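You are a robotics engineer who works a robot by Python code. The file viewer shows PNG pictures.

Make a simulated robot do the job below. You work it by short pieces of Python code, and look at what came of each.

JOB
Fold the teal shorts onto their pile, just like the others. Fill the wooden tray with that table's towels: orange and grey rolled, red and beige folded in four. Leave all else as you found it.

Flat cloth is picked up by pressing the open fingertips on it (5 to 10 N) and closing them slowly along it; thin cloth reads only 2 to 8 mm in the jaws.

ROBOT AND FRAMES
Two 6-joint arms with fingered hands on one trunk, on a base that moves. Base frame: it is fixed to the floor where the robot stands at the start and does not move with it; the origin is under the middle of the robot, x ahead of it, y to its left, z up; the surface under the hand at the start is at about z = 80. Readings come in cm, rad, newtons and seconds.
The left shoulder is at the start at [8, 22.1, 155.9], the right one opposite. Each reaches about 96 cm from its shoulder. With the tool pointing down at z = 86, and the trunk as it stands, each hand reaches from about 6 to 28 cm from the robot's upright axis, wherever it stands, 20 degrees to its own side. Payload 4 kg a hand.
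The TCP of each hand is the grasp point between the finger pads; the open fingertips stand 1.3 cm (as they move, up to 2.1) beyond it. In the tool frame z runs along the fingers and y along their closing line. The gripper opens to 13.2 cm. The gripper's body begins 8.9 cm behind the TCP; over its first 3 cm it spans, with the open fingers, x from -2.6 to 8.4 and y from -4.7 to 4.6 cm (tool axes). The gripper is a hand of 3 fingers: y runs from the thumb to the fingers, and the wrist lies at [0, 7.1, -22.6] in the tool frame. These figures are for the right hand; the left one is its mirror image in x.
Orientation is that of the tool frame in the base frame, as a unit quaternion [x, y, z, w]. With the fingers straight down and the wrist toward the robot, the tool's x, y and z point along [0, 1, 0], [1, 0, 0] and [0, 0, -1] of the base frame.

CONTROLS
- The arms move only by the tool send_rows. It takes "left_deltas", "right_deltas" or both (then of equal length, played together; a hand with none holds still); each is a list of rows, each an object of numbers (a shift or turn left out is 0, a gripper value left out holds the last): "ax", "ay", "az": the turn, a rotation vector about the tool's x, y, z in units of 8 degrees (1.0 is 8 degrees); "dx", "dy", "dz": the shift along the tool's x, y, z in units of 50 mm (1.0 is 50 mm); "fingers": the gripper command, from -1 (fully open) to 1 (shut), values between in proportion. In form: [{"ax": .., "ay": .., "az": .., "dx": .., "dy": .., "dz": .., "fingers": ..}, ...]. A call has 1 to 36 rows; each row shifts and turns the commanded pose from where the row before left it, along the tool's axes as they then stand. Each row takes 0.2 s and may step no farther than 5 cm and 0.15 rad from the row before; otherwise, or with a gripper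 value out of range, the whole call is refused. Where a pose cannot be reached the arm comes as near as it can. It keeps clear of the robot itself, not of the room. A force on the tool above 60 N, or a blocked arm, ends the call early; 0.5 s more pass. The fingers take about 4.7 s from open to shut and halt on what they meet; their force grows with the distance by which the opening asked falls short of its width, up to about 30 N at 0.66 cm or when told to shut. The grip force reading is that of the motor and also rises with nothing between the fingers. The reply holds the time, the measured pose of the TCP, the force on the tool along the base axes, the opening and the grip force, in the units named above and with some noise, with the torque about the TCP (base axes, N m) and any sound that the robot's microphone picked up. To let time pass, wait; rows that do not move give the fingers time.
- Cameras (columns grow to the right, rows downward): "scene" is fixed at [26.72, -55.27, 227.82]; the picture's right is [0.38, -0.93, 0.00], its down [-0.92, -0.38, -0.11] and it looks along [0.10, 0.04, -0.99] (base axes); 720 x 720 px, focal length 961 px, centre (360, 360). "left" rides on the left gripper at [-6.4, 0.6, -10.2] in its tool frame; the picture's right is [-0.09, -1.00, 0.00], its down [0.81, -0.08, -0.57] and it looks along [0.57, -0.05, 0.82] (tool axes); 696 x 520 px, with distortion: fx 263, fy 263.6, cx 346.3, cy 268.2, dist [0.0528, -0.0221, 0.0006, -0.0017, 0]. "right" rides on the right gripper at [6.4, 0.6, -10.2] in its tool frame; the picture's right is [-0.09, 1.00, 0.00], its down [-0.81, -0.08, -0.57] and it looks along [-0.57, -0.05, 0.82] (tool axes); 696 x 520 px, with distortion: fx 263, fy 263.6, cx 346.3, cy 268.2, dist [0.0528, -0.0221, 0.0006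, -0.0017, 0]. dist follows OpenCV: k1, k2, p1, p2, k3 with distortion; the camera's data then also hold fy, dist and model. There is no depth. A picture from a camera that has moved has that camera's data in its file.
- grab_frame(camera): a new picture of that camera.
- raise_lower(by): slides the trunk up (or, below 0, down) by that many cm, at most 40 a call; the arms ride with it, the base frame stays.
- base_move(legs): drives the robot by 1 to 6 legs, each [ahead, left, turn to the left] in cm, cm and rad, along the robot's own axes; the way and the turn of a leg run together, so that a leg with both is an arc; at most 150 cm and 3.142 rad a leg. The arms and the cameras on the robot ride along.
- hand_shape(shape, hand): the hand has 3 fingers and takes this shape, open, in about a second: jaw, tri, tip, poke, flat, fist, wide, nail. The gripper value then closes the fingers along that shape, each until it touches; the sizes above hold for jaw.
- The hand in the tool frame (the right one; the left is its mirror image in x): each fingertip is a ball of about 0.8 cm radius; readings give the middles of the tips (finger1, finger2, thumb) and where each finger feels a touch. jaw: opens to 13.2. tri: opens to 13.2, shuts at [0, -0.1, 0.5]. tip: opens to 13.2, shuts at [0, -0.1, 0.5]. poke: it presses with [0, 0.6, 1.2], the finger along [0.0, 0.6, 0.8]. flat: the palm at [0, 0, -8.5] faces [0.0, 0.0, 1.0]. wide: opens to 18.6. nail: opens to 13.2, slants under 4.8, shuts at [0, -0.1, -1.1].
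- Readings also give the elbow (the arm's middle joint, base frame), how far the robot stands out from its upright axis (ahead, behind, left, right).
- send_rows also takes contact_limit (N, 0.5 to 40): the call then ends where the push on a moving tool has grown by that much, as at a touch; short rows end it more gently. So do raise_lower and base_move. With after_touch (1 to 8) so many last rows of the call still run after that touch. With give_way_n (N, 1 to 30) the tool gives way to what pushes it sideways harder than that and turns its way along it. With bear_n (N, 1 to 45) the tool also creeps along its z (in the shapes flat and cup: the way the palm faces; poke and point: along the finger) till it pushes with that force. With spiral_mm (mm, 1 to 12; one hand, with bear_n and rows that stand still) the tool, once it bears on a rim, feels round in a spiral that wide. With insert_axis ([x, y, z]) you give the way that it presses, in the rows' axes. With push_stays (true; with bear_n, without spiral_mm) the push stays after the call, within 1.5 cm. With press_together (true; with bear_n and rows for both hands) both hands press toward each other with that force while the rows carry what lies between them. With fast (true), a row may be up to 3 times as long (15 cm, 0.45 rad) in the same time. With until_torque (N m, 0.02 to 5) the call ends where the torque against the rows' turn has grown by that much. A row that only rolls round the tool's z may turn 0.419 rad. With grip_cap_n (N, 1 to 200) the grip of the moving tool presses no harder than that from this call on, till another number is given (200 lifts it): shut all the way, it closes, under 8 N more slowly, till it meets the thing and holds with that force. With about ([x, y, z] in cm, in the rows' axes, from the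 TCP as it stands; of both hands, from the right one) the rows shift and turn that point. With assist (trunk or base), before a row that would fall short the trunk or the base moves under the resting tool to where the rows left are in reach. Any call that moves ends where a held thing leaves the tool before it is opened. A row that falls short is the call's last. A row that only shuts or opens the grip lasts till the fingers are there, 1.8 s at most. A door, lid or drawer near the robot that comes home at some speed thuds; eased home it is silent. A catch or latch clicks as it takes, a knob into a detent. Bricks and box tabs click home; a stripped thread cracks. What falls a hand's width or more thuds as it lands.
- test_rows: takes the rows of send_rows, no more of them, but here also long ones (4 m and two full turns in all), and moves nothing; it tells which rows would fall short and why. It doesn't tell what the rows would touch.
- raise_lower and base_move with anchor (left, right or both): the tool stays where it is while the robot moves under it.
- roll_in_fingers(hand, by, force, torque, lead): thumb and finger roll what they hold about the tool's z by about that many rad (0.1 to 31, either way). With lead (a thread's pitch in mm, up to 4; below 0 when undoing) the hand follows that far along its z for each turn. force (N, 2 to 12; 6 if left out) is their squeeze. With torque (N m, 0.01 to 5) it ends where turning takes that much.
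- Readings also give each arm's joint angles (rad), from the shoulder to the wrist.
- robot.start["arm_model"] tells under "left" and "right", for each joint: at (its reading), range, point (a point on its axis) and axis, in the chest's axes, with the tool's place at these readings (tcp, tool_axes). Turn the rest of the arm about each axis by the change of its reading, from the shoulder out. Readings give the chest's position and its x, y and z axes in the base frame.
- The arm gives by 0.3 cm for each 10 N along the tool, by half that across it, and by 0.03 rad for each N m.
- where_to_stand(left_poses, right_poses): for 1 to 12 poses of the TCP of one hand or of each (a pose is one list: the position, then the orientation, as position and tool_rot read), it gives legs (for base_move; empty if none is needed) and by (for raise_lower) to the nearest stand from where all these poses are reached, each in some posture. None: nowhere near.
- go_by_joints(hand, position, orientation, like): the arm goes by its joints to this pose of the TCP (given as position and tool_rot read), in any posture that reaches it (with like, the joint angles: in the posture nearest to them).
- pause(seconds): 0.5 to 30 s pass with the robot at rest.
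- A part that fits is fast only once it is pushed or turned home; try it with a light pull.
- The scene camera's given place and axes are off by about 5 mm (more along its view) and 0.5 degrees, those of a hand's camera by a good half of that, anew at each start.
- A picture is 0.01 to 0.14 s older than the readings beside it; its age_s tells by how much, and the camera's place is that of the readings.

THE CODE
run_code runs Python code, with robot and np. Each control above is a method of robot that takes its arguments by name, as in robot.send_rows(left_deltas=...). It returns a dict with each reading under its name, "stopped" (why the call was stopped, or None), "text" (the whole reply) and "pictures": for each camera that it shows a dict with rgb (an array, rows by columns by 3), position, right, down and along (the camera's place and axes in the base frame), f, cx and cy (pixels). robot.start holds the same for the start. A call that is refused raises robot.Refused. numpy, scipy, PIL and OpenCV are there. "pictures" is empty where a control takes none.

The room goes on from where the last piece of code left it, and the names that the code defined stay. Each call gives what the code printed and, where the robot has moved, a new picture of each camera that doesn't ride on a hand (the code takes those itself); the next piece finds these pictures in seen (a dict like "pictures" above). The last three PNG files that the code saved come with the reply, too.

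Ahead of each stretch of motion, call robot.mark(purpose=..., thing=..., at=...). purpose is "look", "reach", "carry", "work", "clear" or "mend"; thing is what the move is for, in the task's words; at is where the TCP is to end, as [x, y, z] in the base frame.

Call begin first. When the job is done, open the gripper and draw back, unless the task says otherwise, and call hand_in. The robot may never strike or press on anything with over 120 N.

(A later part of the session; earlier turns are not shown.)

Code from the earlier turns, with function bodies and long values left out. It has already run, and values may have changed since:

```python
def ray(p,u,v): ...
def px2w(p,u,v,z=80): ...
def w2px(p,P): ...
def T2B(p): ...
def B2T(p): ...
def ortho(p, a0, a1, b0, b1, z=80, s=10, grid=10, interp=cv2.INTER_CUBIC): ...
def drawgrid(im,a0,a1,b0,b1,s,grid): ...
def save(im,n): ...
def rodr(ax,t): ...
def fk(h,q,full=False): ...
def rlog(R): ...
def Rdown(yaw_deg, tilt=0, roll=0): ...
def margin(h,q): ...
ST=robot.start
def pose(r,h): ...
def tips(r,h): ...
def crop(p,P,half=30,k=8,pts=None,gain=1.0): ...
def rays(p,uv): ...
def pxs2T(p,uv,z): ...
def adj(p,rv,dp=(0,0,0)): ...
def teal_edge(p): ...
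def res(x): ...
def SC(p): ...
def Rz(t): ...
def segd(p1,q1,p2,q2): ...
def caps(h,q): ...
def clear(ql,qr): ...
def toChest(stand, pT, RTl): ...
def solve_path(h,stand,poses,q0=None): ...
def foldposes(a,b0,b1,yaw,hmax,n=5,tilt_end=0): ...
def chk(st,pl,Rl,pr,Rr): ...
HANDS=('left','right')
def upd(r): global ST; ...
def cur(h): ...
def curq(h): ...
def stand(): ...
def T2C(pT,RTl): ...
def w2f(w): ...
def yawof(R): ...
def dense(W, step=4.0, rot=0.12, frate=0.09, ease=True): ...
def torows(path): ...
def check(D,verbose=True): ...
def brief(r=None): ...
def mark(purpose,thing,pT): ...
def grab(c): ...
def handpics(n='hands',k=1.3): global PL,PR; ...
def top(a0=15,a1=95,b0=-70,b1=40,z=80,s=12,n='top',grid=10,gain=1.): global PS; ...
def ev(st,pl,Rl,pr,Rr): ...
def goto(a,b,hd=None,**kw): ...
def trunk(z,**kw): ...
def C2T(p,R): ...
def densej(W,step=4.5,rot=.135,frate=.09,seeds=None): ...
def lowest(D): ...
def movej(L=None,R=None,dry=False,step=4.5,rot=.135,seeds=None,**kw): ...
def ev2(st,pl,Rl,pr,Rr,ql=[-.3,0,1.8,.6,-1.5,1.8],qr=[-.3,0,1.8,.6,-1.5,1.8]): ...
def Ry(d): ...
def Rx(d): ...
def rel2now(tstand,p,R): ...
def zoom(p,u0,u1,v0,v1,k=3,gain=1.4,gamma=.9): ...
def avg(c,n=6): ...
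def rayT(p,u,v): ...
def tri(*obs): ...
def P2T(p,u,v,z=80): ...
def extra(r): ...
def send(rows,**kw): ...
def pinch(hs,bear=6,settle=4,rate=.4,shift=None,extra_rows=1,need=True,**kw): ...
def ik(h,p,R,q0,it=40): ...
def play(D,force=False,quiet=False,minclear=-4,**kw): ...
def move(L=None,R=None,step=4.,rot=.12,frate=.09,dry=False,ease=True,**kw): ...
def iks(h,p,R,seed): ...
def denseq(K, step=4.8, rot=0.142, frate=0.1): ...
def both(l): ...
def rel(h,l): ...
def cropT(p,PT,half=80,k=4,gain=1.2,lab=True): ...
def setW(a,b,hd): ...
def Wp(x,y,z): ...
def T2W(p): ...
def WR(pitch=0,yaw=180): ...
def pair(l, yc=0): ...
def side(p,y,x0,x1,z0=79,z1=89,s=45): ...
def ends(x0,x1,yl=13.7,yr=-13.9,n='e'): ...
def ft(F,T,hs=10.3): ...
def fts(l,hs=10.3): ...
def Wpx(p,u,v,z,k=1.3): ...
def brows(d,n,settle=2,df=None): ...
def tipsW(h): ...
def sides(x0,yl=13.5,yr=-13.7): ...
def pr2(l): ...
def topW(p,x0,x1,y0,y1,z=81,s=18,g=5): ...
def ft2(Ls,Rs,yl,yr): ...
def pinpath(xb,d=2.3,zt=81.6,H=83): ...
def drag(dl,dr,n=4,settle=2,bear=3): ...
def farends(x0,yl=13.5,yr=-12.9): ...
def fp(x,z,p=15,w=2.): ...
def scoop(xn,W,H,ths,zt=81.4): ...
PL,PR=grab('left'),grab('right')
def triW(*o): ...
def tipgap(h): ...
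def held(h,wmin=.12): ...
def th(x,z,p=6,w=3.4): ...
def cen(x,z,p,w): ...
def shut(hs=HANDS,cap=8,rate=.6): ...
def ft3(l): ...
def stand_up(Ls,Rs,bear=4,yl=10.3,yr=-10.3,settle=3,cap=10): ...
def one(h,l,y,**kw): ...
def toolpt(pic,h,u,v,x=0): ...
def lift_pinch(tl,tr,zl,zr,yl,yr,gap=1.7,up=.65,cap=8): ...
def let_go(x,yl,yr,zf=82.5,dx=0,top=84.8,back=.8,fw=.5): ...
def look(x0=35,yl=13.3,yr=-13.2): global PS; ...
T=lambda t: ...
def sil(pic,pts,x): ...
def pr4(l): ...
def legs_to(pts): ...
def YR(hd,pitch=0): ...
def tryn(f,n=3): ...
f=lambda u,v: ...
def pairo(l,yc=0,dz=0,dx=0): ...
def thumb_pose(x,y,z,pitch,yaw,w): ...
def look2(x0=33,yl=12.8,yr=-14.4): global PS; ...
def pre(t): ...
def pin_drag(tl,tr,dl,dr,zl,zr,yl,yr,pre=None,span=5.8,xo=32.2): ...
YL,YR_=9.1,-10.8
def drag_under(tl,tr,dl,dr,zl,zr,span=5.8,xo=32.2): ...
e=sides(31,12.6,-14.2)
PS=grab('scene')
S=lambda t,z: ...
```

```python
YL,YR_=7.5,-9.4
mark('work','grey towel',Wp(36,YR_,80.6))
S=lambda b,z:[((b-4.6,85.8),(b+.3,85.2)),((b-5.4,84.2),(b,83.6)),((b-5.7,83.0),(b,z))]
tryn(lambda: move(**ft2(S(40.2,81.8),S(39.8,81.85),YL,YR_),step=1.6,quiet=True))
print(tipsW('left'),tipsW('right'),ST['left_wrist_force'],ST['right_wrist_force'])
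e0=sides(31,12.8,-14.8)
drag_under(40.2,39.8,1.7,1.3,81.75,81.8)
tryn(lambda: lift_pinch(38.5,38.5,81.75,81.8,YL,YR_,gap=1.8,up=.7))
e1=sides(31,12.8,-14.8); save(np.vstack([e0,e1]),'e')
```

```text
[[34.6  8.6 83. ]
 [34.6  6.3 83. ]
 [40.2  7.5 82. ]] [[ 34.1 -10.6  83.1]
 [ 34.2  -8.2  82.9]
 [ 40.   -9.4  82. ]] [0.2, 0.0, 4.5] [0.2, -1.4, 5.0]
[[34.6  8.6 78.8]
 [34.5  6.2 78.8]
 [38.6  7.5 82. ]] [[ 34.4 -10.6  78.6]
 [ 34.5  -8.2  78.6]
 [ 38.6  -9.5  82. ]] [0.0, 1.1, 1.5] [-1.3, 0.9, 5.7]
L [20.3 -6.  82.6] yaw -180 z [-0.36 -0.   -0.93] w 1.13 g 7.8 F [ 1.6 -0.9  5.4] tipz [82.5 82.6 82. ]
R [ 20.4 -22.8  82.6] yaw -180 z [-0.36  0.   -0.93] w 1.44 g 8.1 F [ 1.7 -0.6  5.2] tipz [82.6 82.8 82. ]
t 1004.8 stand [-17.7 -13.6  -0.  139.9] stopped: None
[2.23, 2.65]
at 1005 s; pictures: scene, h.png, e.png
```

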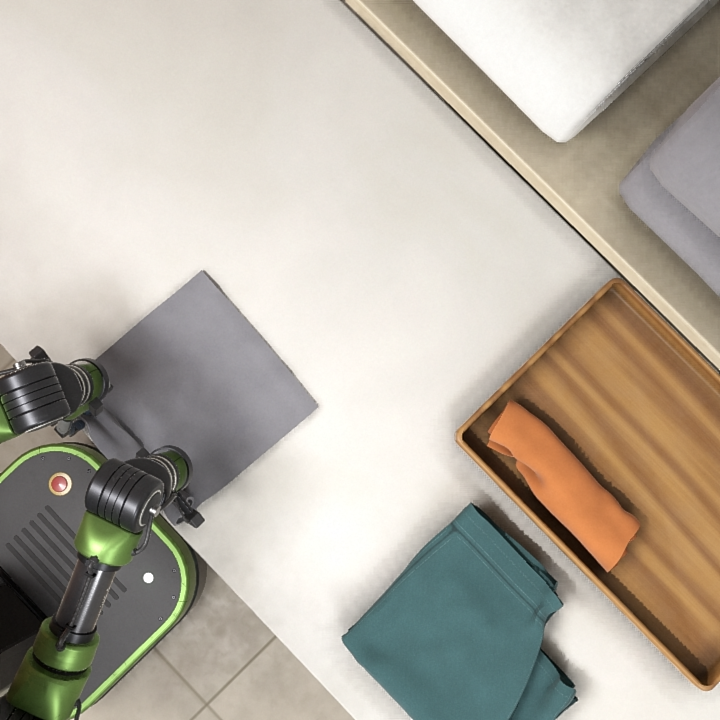

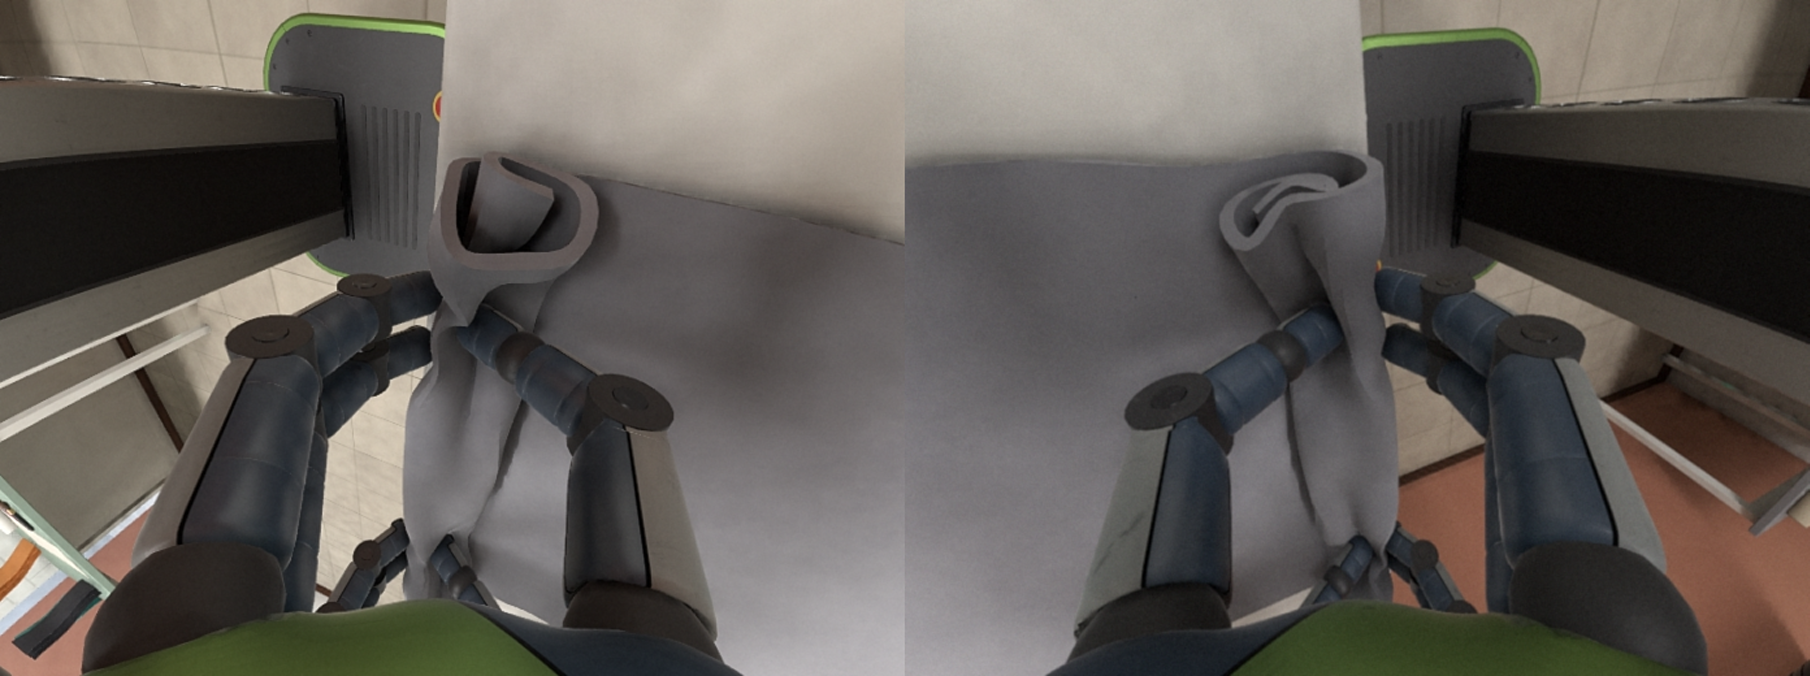

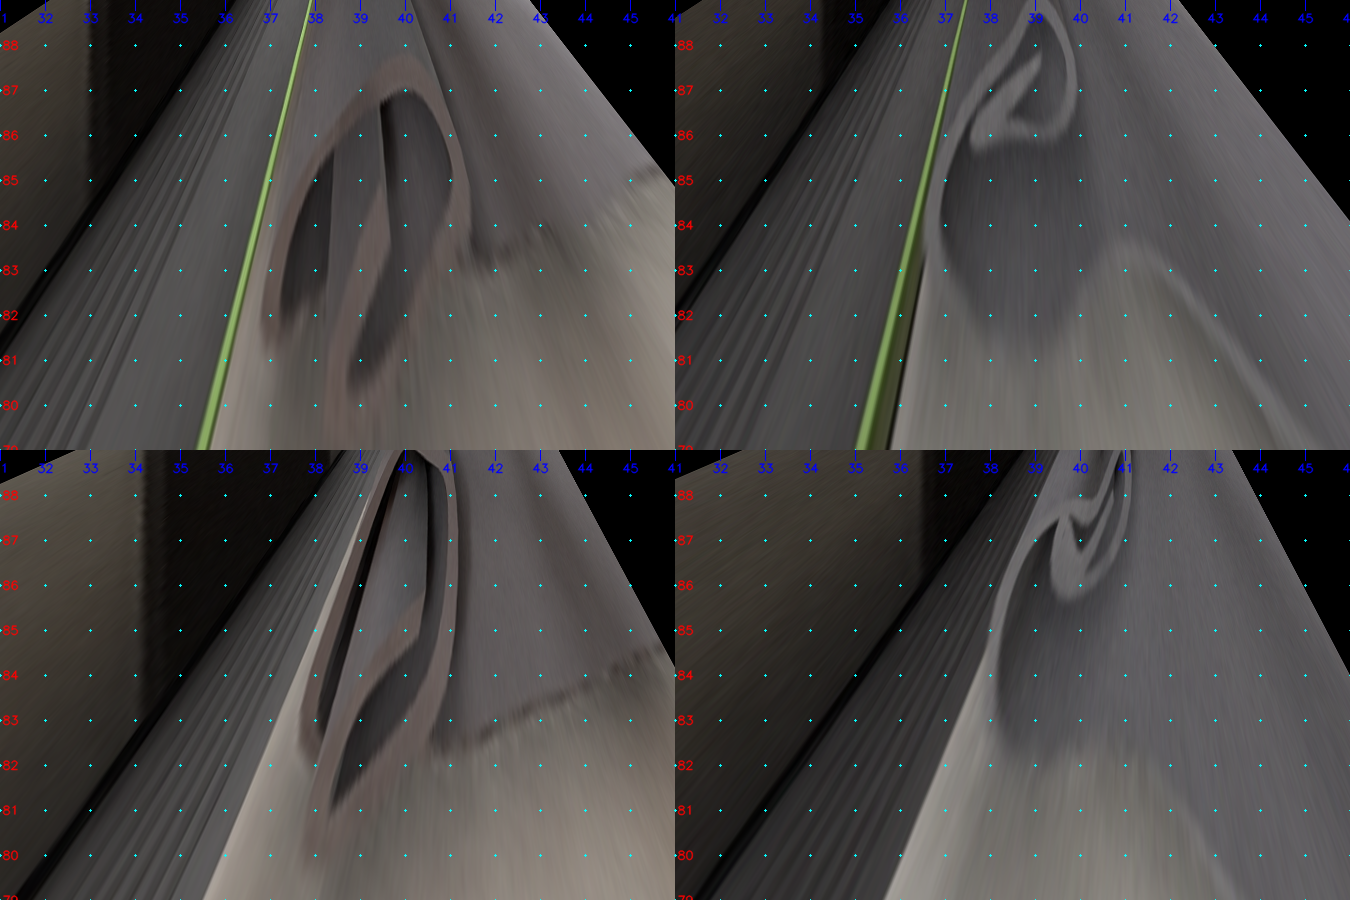

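```python
mark('work','grey towel',Wp(43,YR_,83.1))
move(**pr2([(38.9,38.9,83.6,-30,YL,YR_),(40.8,40.8,84.0,-44,YL,YR_),(42.2,42.2,83.6,-54,YL,YR_),(43.4,43.3,83.1,-59,YL,YR_)]),step=1.3,quiet=True)
print(tipsW('left'),tipsW('right'),tipgap('left'),tipgap('right'))
def look3(x0=34):
    global PS
    handpics('h'); PS=grab('scene'); save(np.hstack([topW(p,x0-1,x0+17,-17,15,81.5,16,2) for p in (PS,PL,PR)]),'t')
    save(np.hstack([zoom(PL,270,490,70,270,4,1.7),zoom(PR,210,430,70,270,4,1.7)]),'z')
look3(34)
```

```text
[[42.6  8.8 83.4]
 [42.4  6.4 83.5]
 [43.7  7.5 81.9]] [[ 42.1 -10.6  83.8]
 [ 42.2  -8.2  84. ]
 [ 43.5  -9.5  81.9]] 1.905 2.41
at 1007 s; pictures: scene, h.png, t.png, z.png
```

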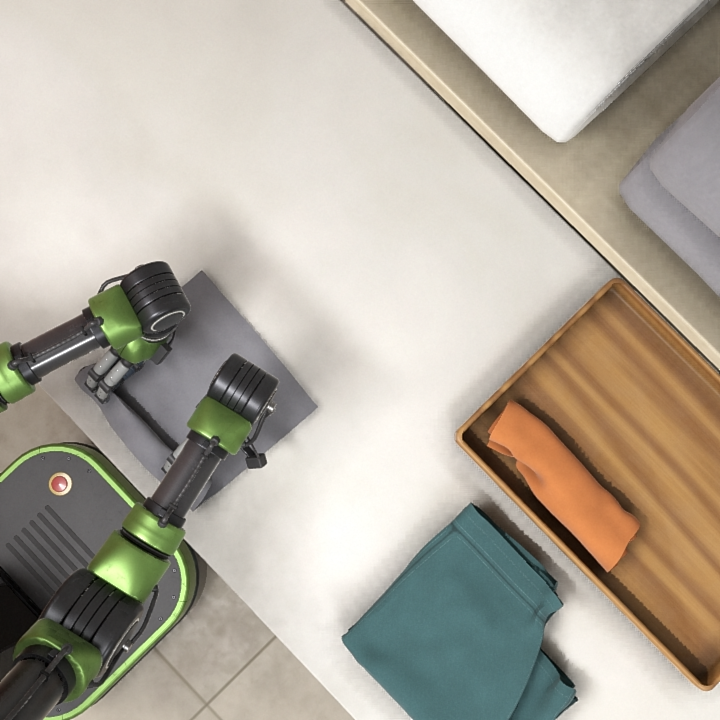

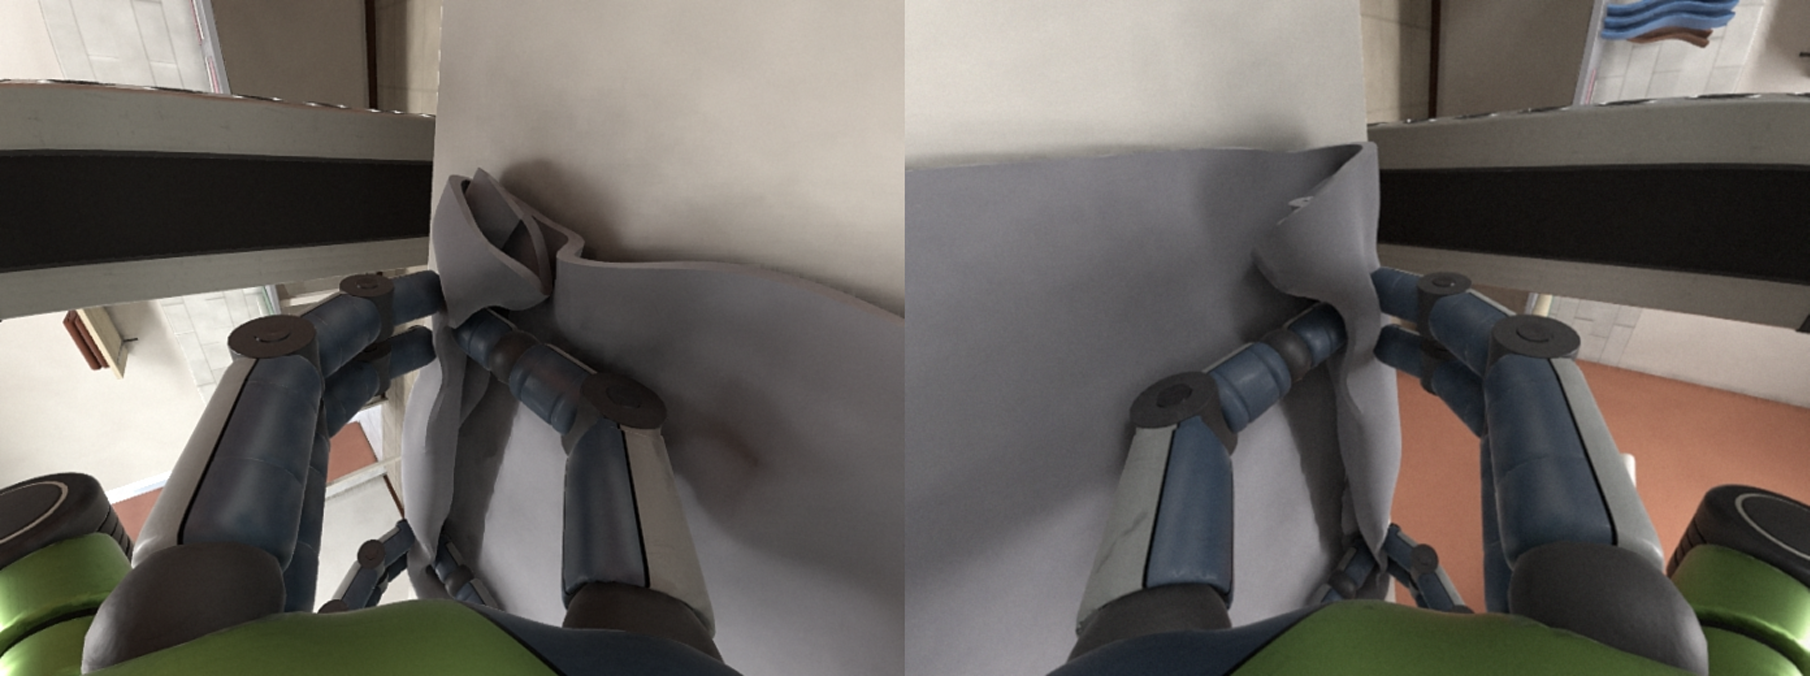

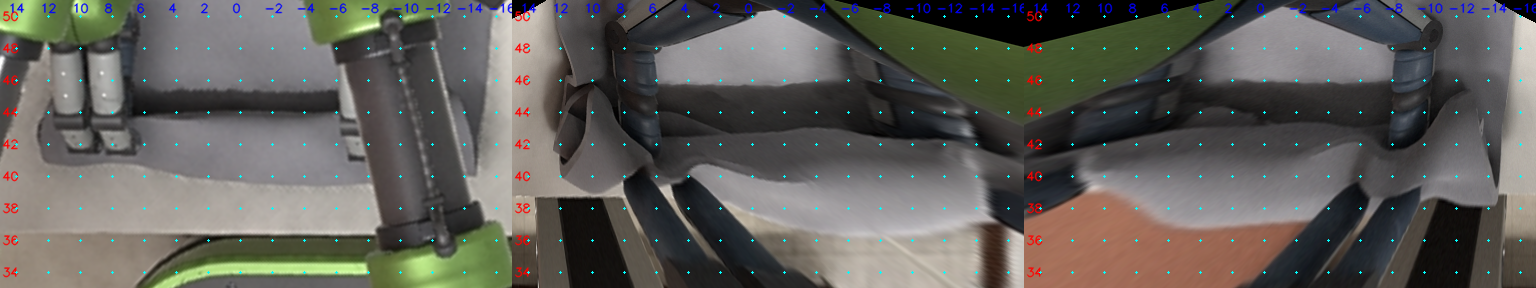

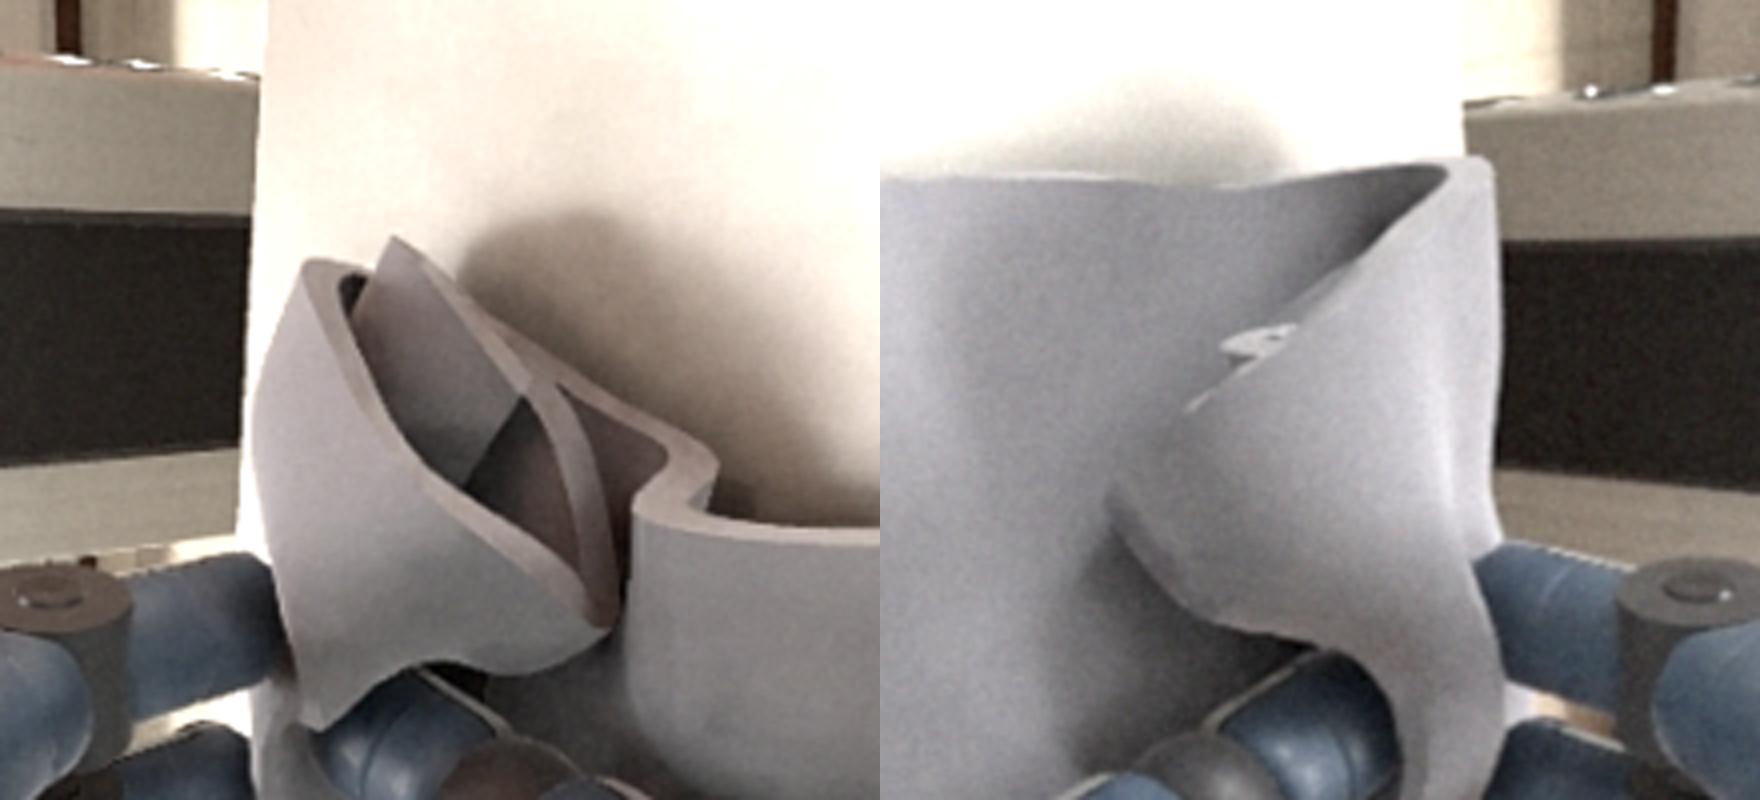

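```python
mark('mend','grey towel',Wp(38.5,YR_,84))
move(**pr2([(42.0,42.0,83.7,-52,YL,YR_),(40.4,40.4,84.0,-40,YL,YR_),(38.8,38.8,83.5,-26,YL,YR_),(38.1,38.1,82.8,-20,YL,YR_)]),step=1.5,quiet=True)
S=[((35.8,82.6),(38.7,82.0)),((34.0,82.4),(38.8,82.1)),((34.2,85.0),(40,85.4))]
tryn(lambda: move(**ft3([(F,T,yl,yr) for (F,T),(yl,yr) in zip(S,[(YL,YR_),(YL,YR_),(8.6,-10.4)])]),step=1.5,quiet=True))
look3(33)
```

```text
at 1012 s; pictures: scene, h.png, t.png, z.png
```

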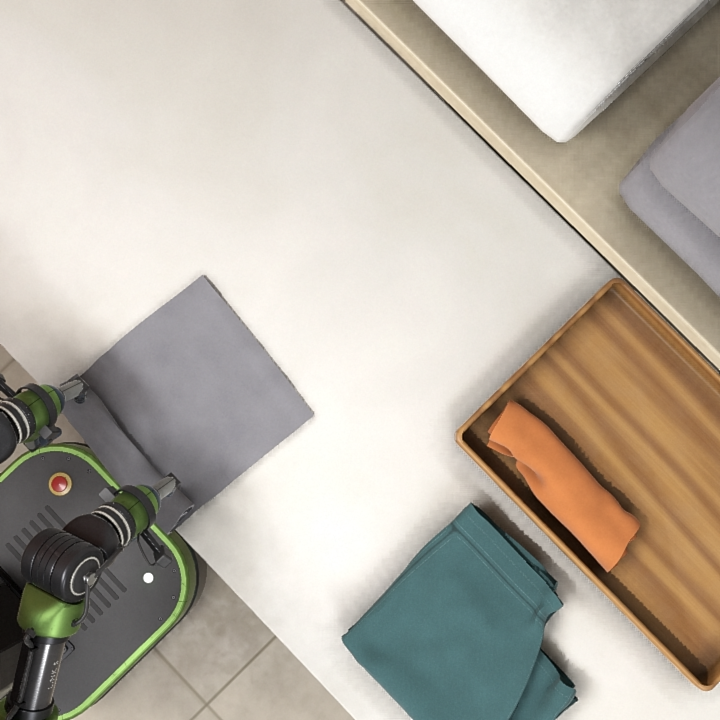

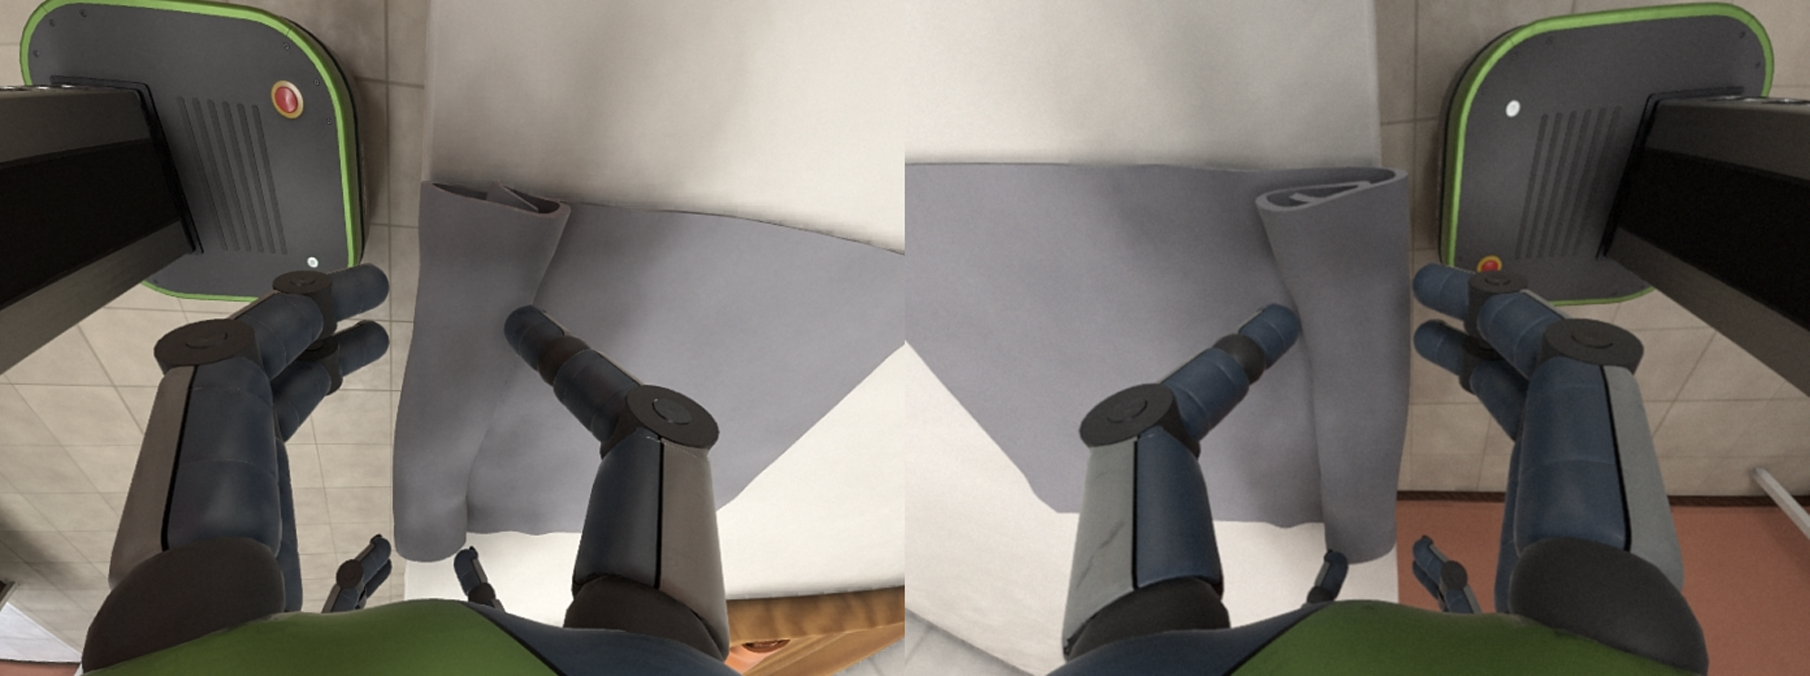

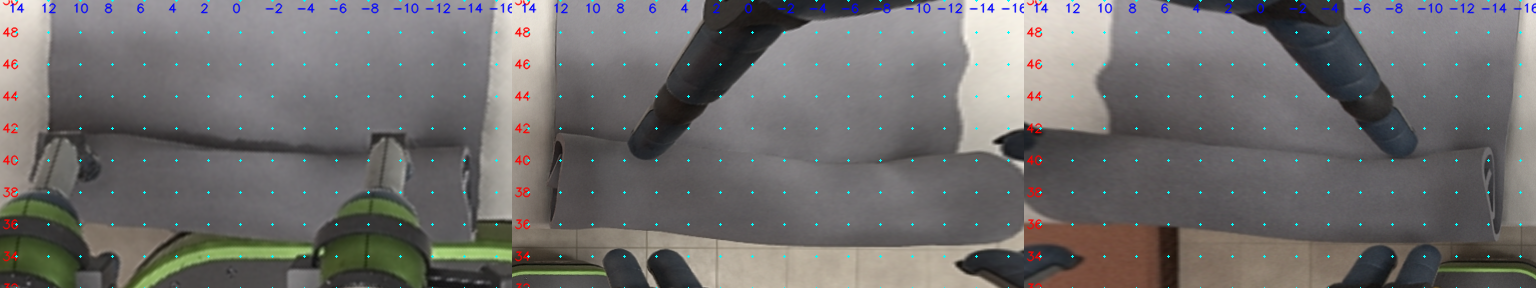

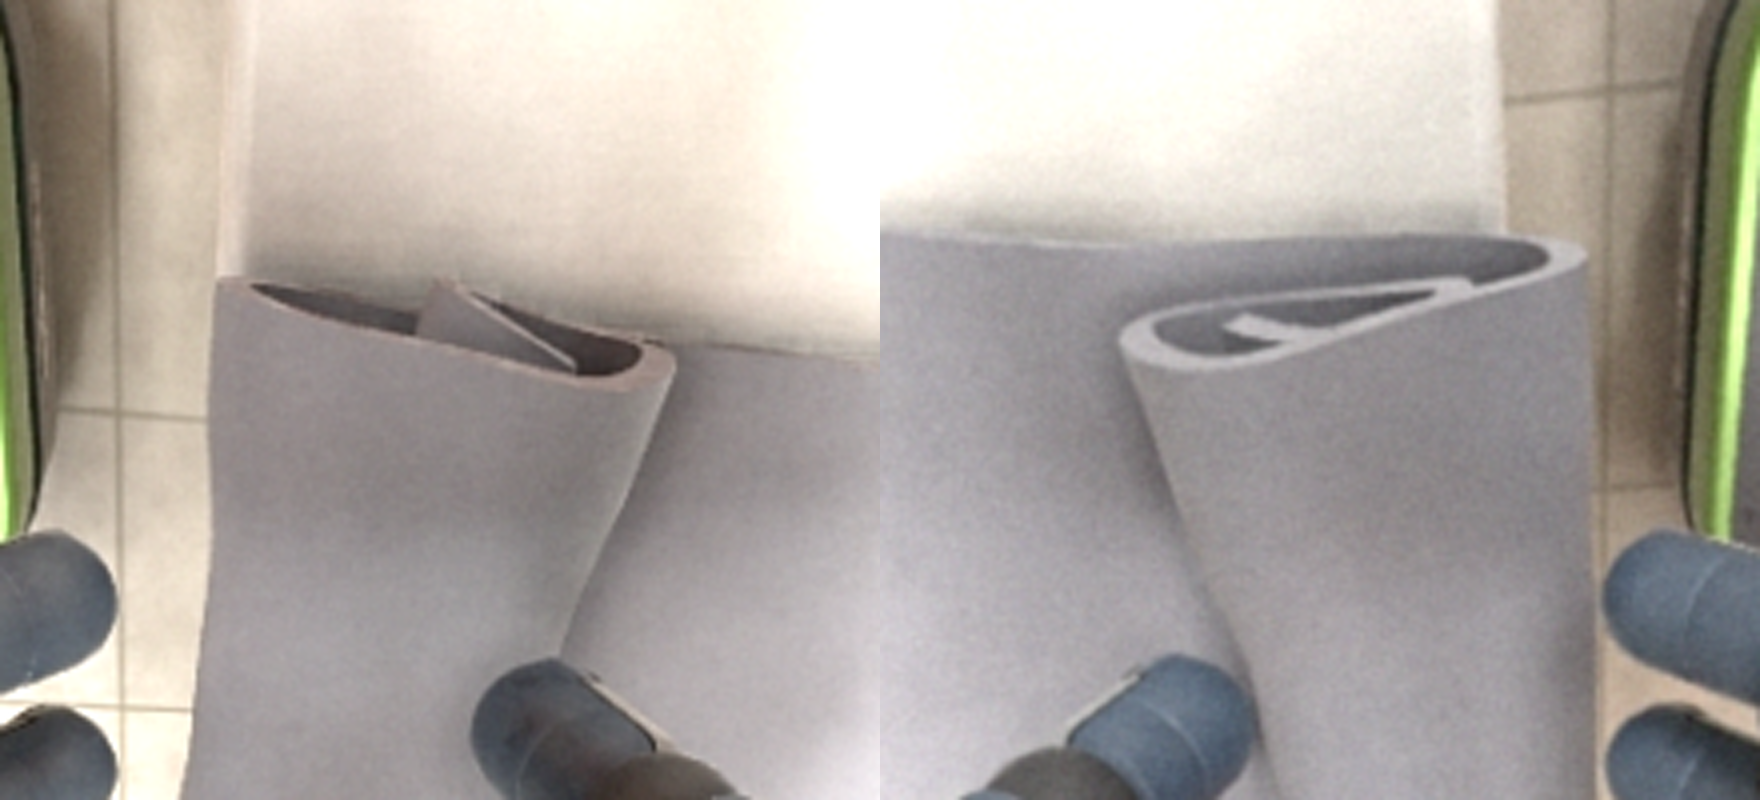

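```python
YL,YR_=8.8,-10.6
mark('work','grey towel',Wp(35.5,YR_,80.6))
def pin_over(tl,tr,zl,zr,te=37.25,pre=True,xo=31.3):
    S=lambda t,z:([((t-6,84.6),(t,84.0))] if pre else [])+[((t-6.3,83.2),(t,z)),((min(xo,te-6),81.8),(te,z)),((xo,79.3),(te,z)),((33.6,78.2),(te,z))]
    tryn(lambda: move(**ft2(S(tl,zl),S(tr,zr),YL,YR_),step=1.7,quiet=True))
    print(tipsW('left'),tipsW('right'),ST['left_wrist_force'],ST['right_wrist_force'])
pin_over(40.0,38.5,81.7,81.8)
look2(30,12.6,-14.4)
```

```text
[[33.6 10.  78.3]
 [33.6  7.6 78.4]
 [37.3  8.8 82. ]] [[ 33.6 -11.7  78.3]
 [ 33.7  -9.3  78.4]
 [ 37.3 -10.6  82.1]] [-0.7, 1.6, 0.4] [-2.1, 0.7, 5.8]
at 1015 s; pictures: scene, h.png, e.png, t.png
```

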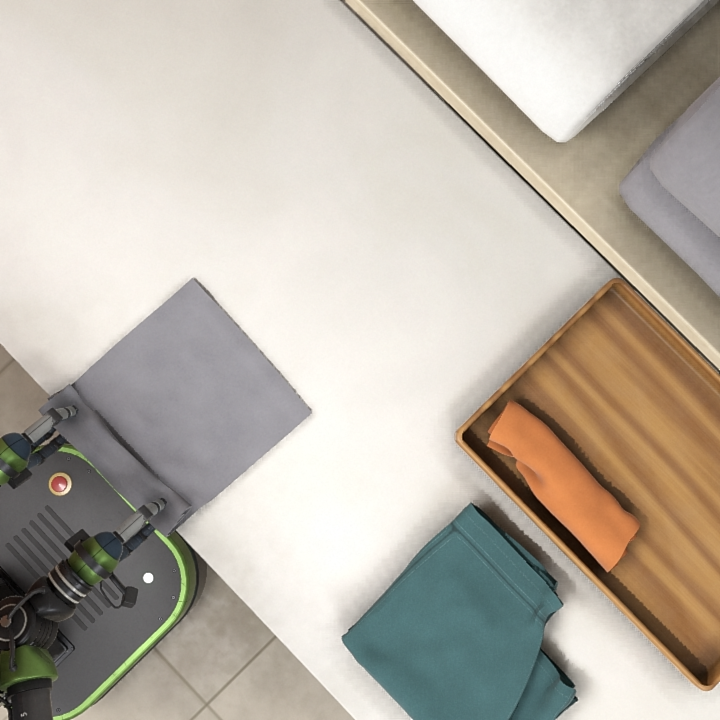

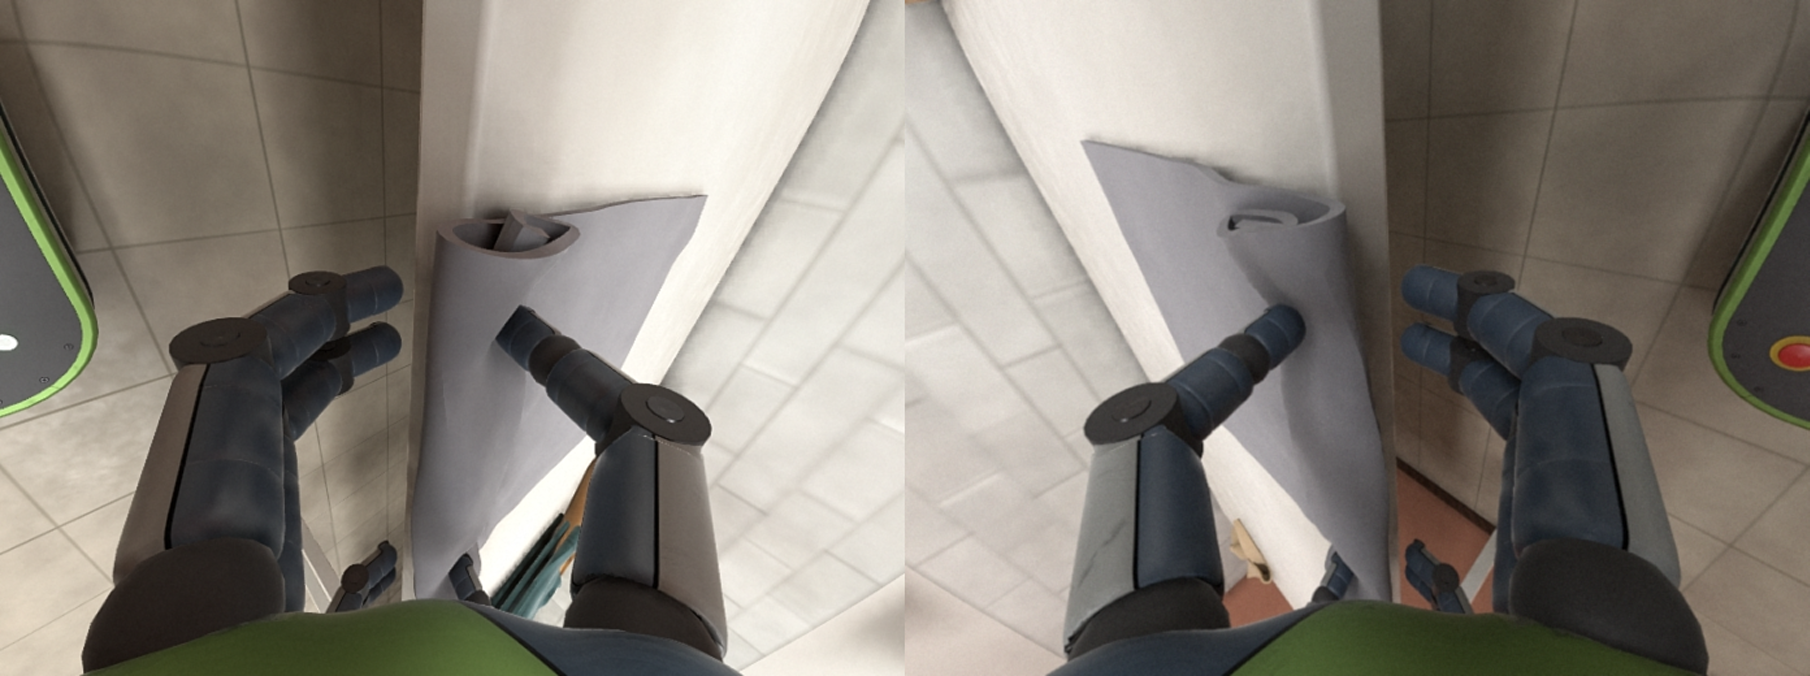

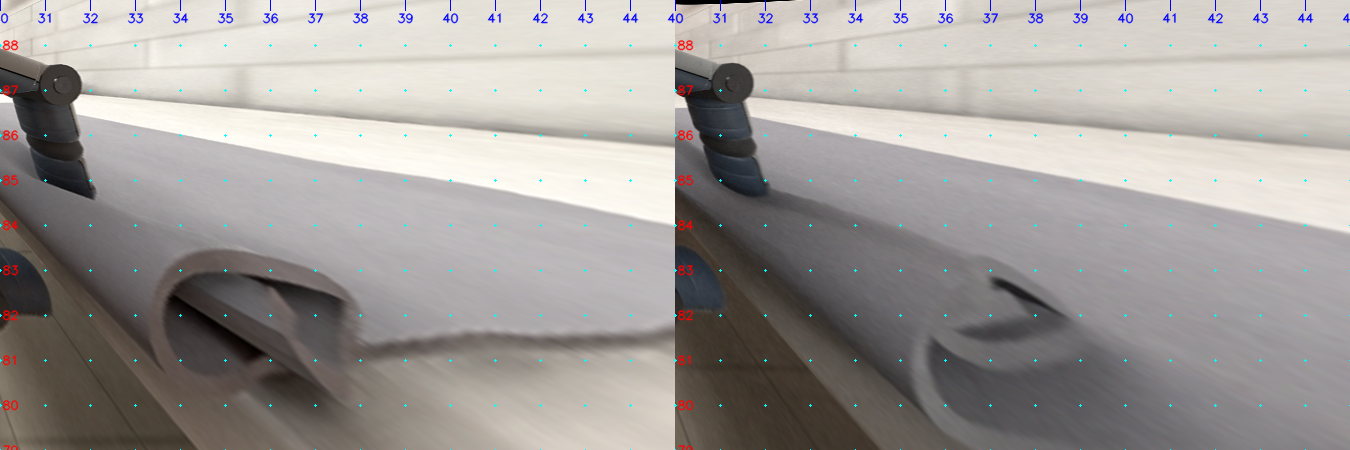

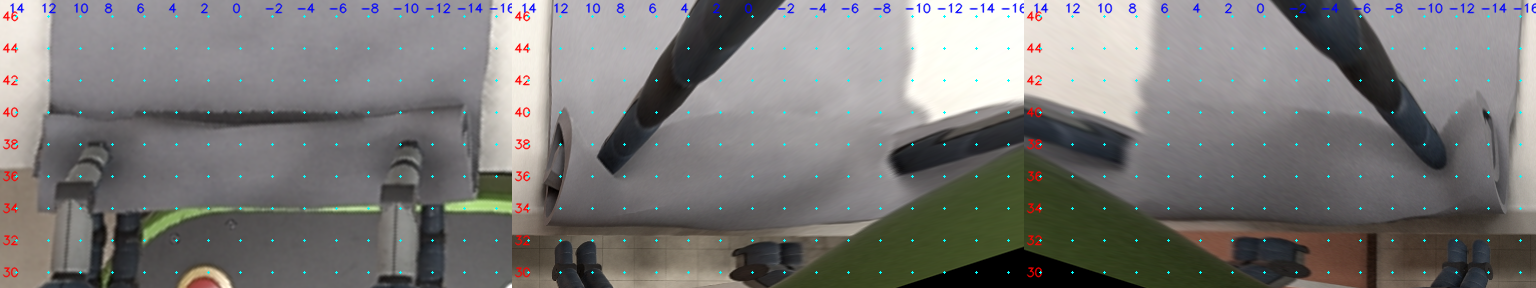

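```python
tryn(lambda: one('left',[((33.2,79.3),(37.5,83.4)),((33.2,79.3),(38.9,83.2)),((33.3,78.5),(38.8,81.75)),((33.4,78.2),(37.25,81.65))],YL,step=1.3,quiet=True))
e0=sides(30,12.6,-14.4)
def scoop2(zl,zr,te=37.25,gap=1.9,up=.6,cap=8):
    S=lambda t,z:[((34.5,78.7),(t,z)),((35.0,79.7),(t,z)),((35.1,80.7),(t,z)),((35.2,81.6),(t,z)),((t-gap,z+up),(t,z))]
    tryn(lambda: move(**ft2(S(te,zl),S(te,zr),YL,YR_),step=1.2,quiet=True,frate=.07,grip_cap_n=cap))
    tryn(lambda: shut(cap=cap))
    for h in HANDS: held(h)
scoop2(81.75,81.85)
e1=sides(30,12.6,-14.4); save(np.vstack([e0,e1]),'e')
```

```text
L [19.  -4.8 82.4] yaw -180 z [-0.3   0.   -0.95] w 1.17 g 8.3 F [ 0.6 -0.5  0.8] tipz [82.3 82.3 81.8]
R [ 19.  -24.   82.6] yaw -180 z [-0.3   0.   -0.95] w 1.29 g 7.8 F [ 0.9 -0.9  3.3] tipz [82.5 82.5 82.1]
t 1022.0 stand [-17.7 -13.6  -0.  139.9] stopped: None
[2.38, 2.54]
at 1022 s; pictures: scene, h.png, e.png
```

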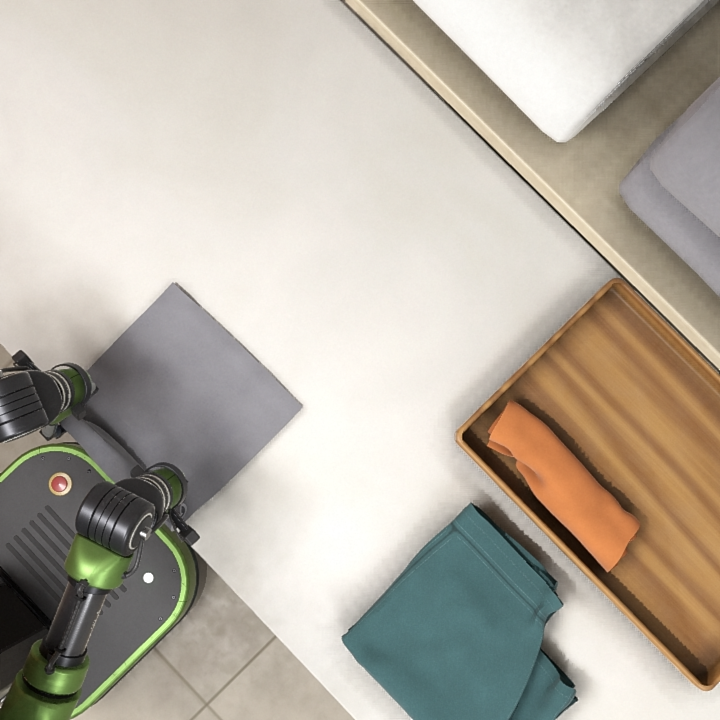

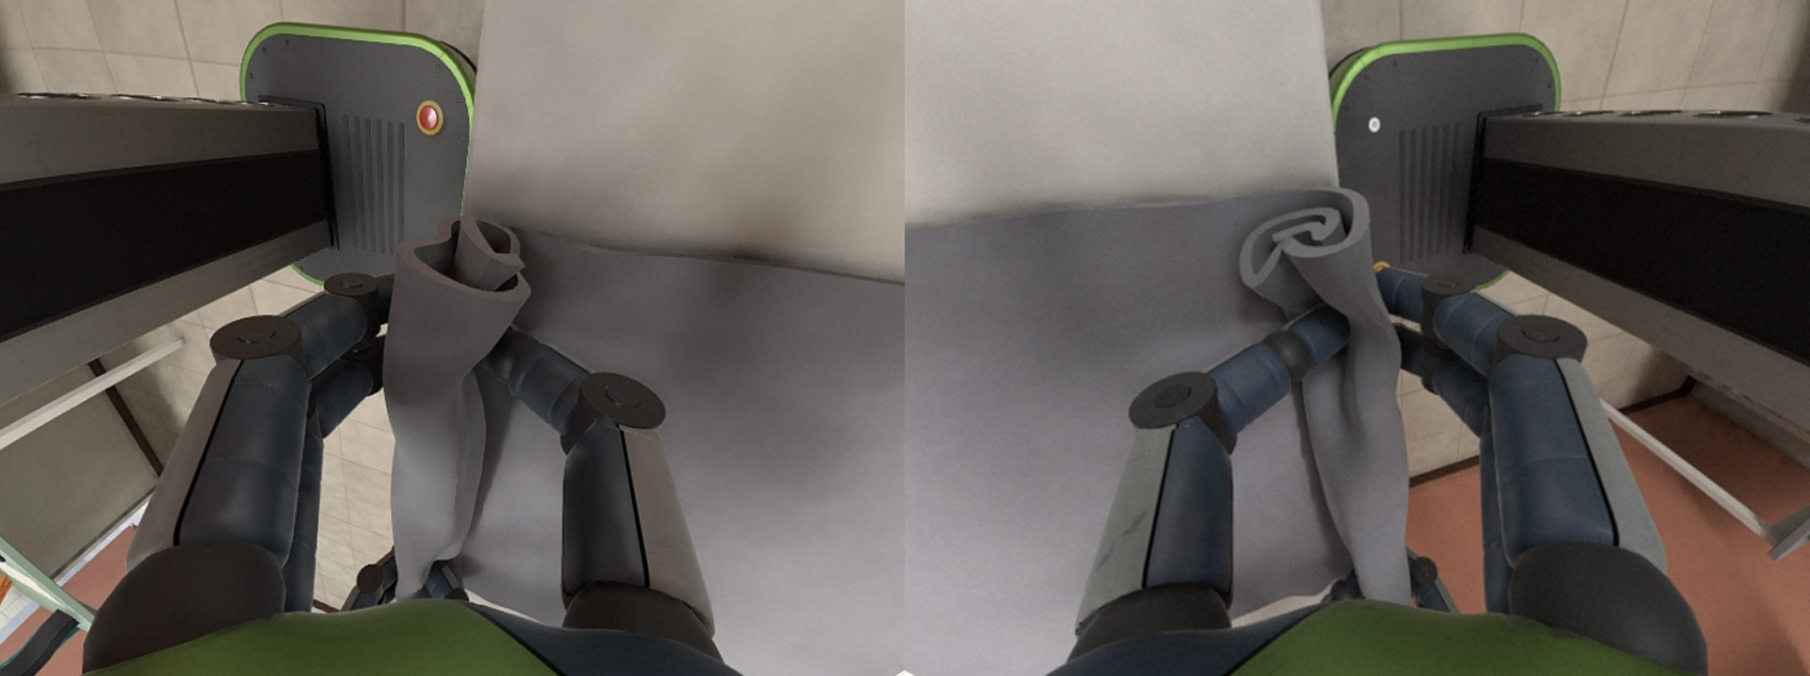

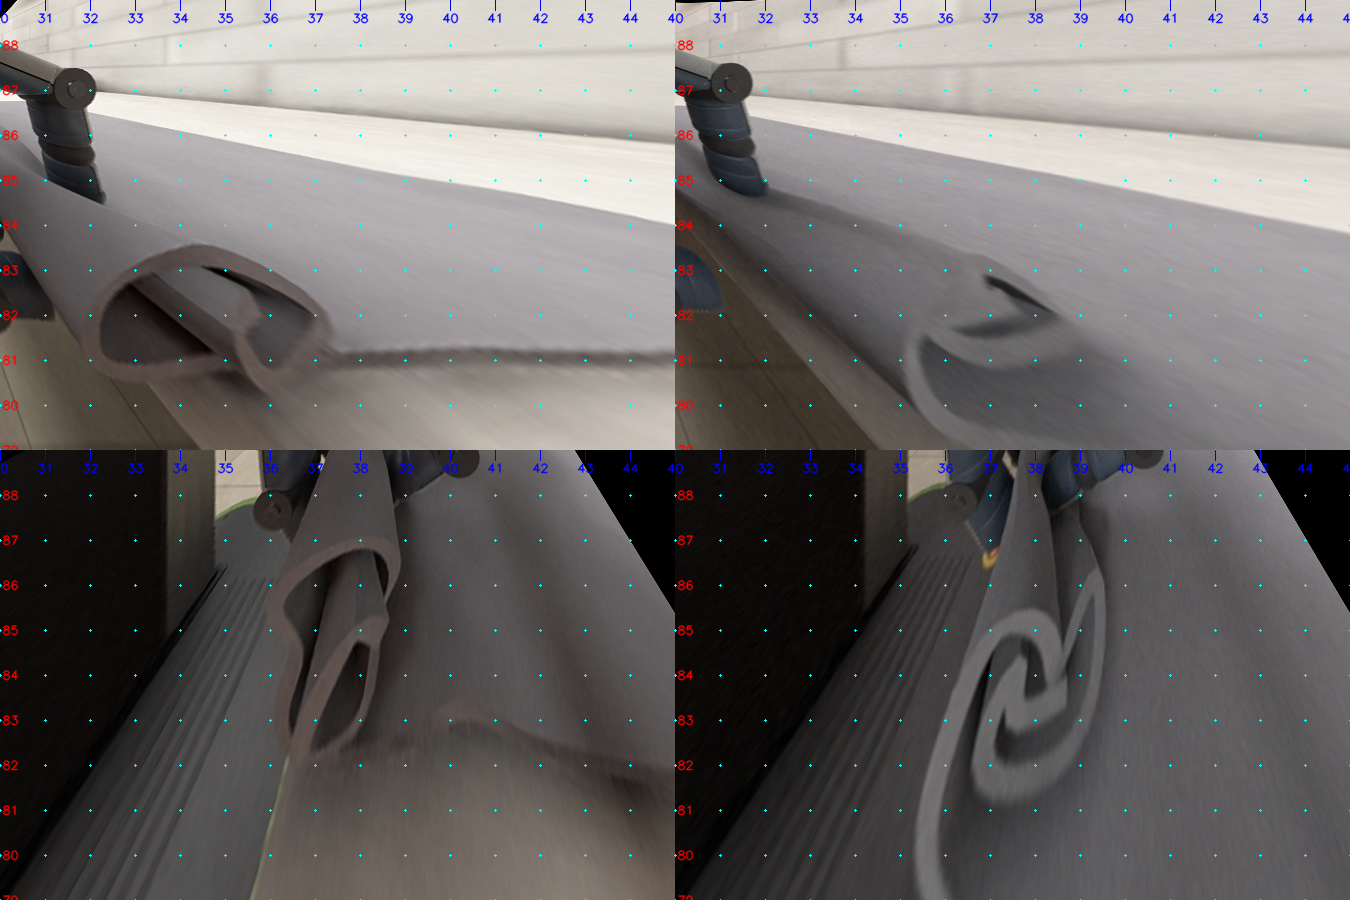

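```python
mark('work','grey towel',Wp(42,YR_,83.1))
move(**pr4([((37.3,83.0),(37.7,83.6),-30,YL,YR_),((38.5,83.3),(39.4,83.9),-44,YL,YR_),((39.5,83.2),(40.8,83.6),-54,YL,YR_),((40.4,83.05),(42.0,83.1),-59,YL,YR_)]),step=1.3,quiet=True)
print(tipsW('left'),tipsW('right'),tipgap('left'),tipgap('right')); look2(34,12.6,-14.4)
```

```text
[[39.2 10.  83.9]
 [39.3  7.6 83.9]
 [40.6  8.8 82. ]] [[ 40.9 -11.8  83.8]
 [ 40.9  -9.4  83.9]
 [ 42.5 -10.6  81.9]] 2.3200000000000003 2.465
at 1024 s; pictures: scene, h.png, e.png, t.png
```

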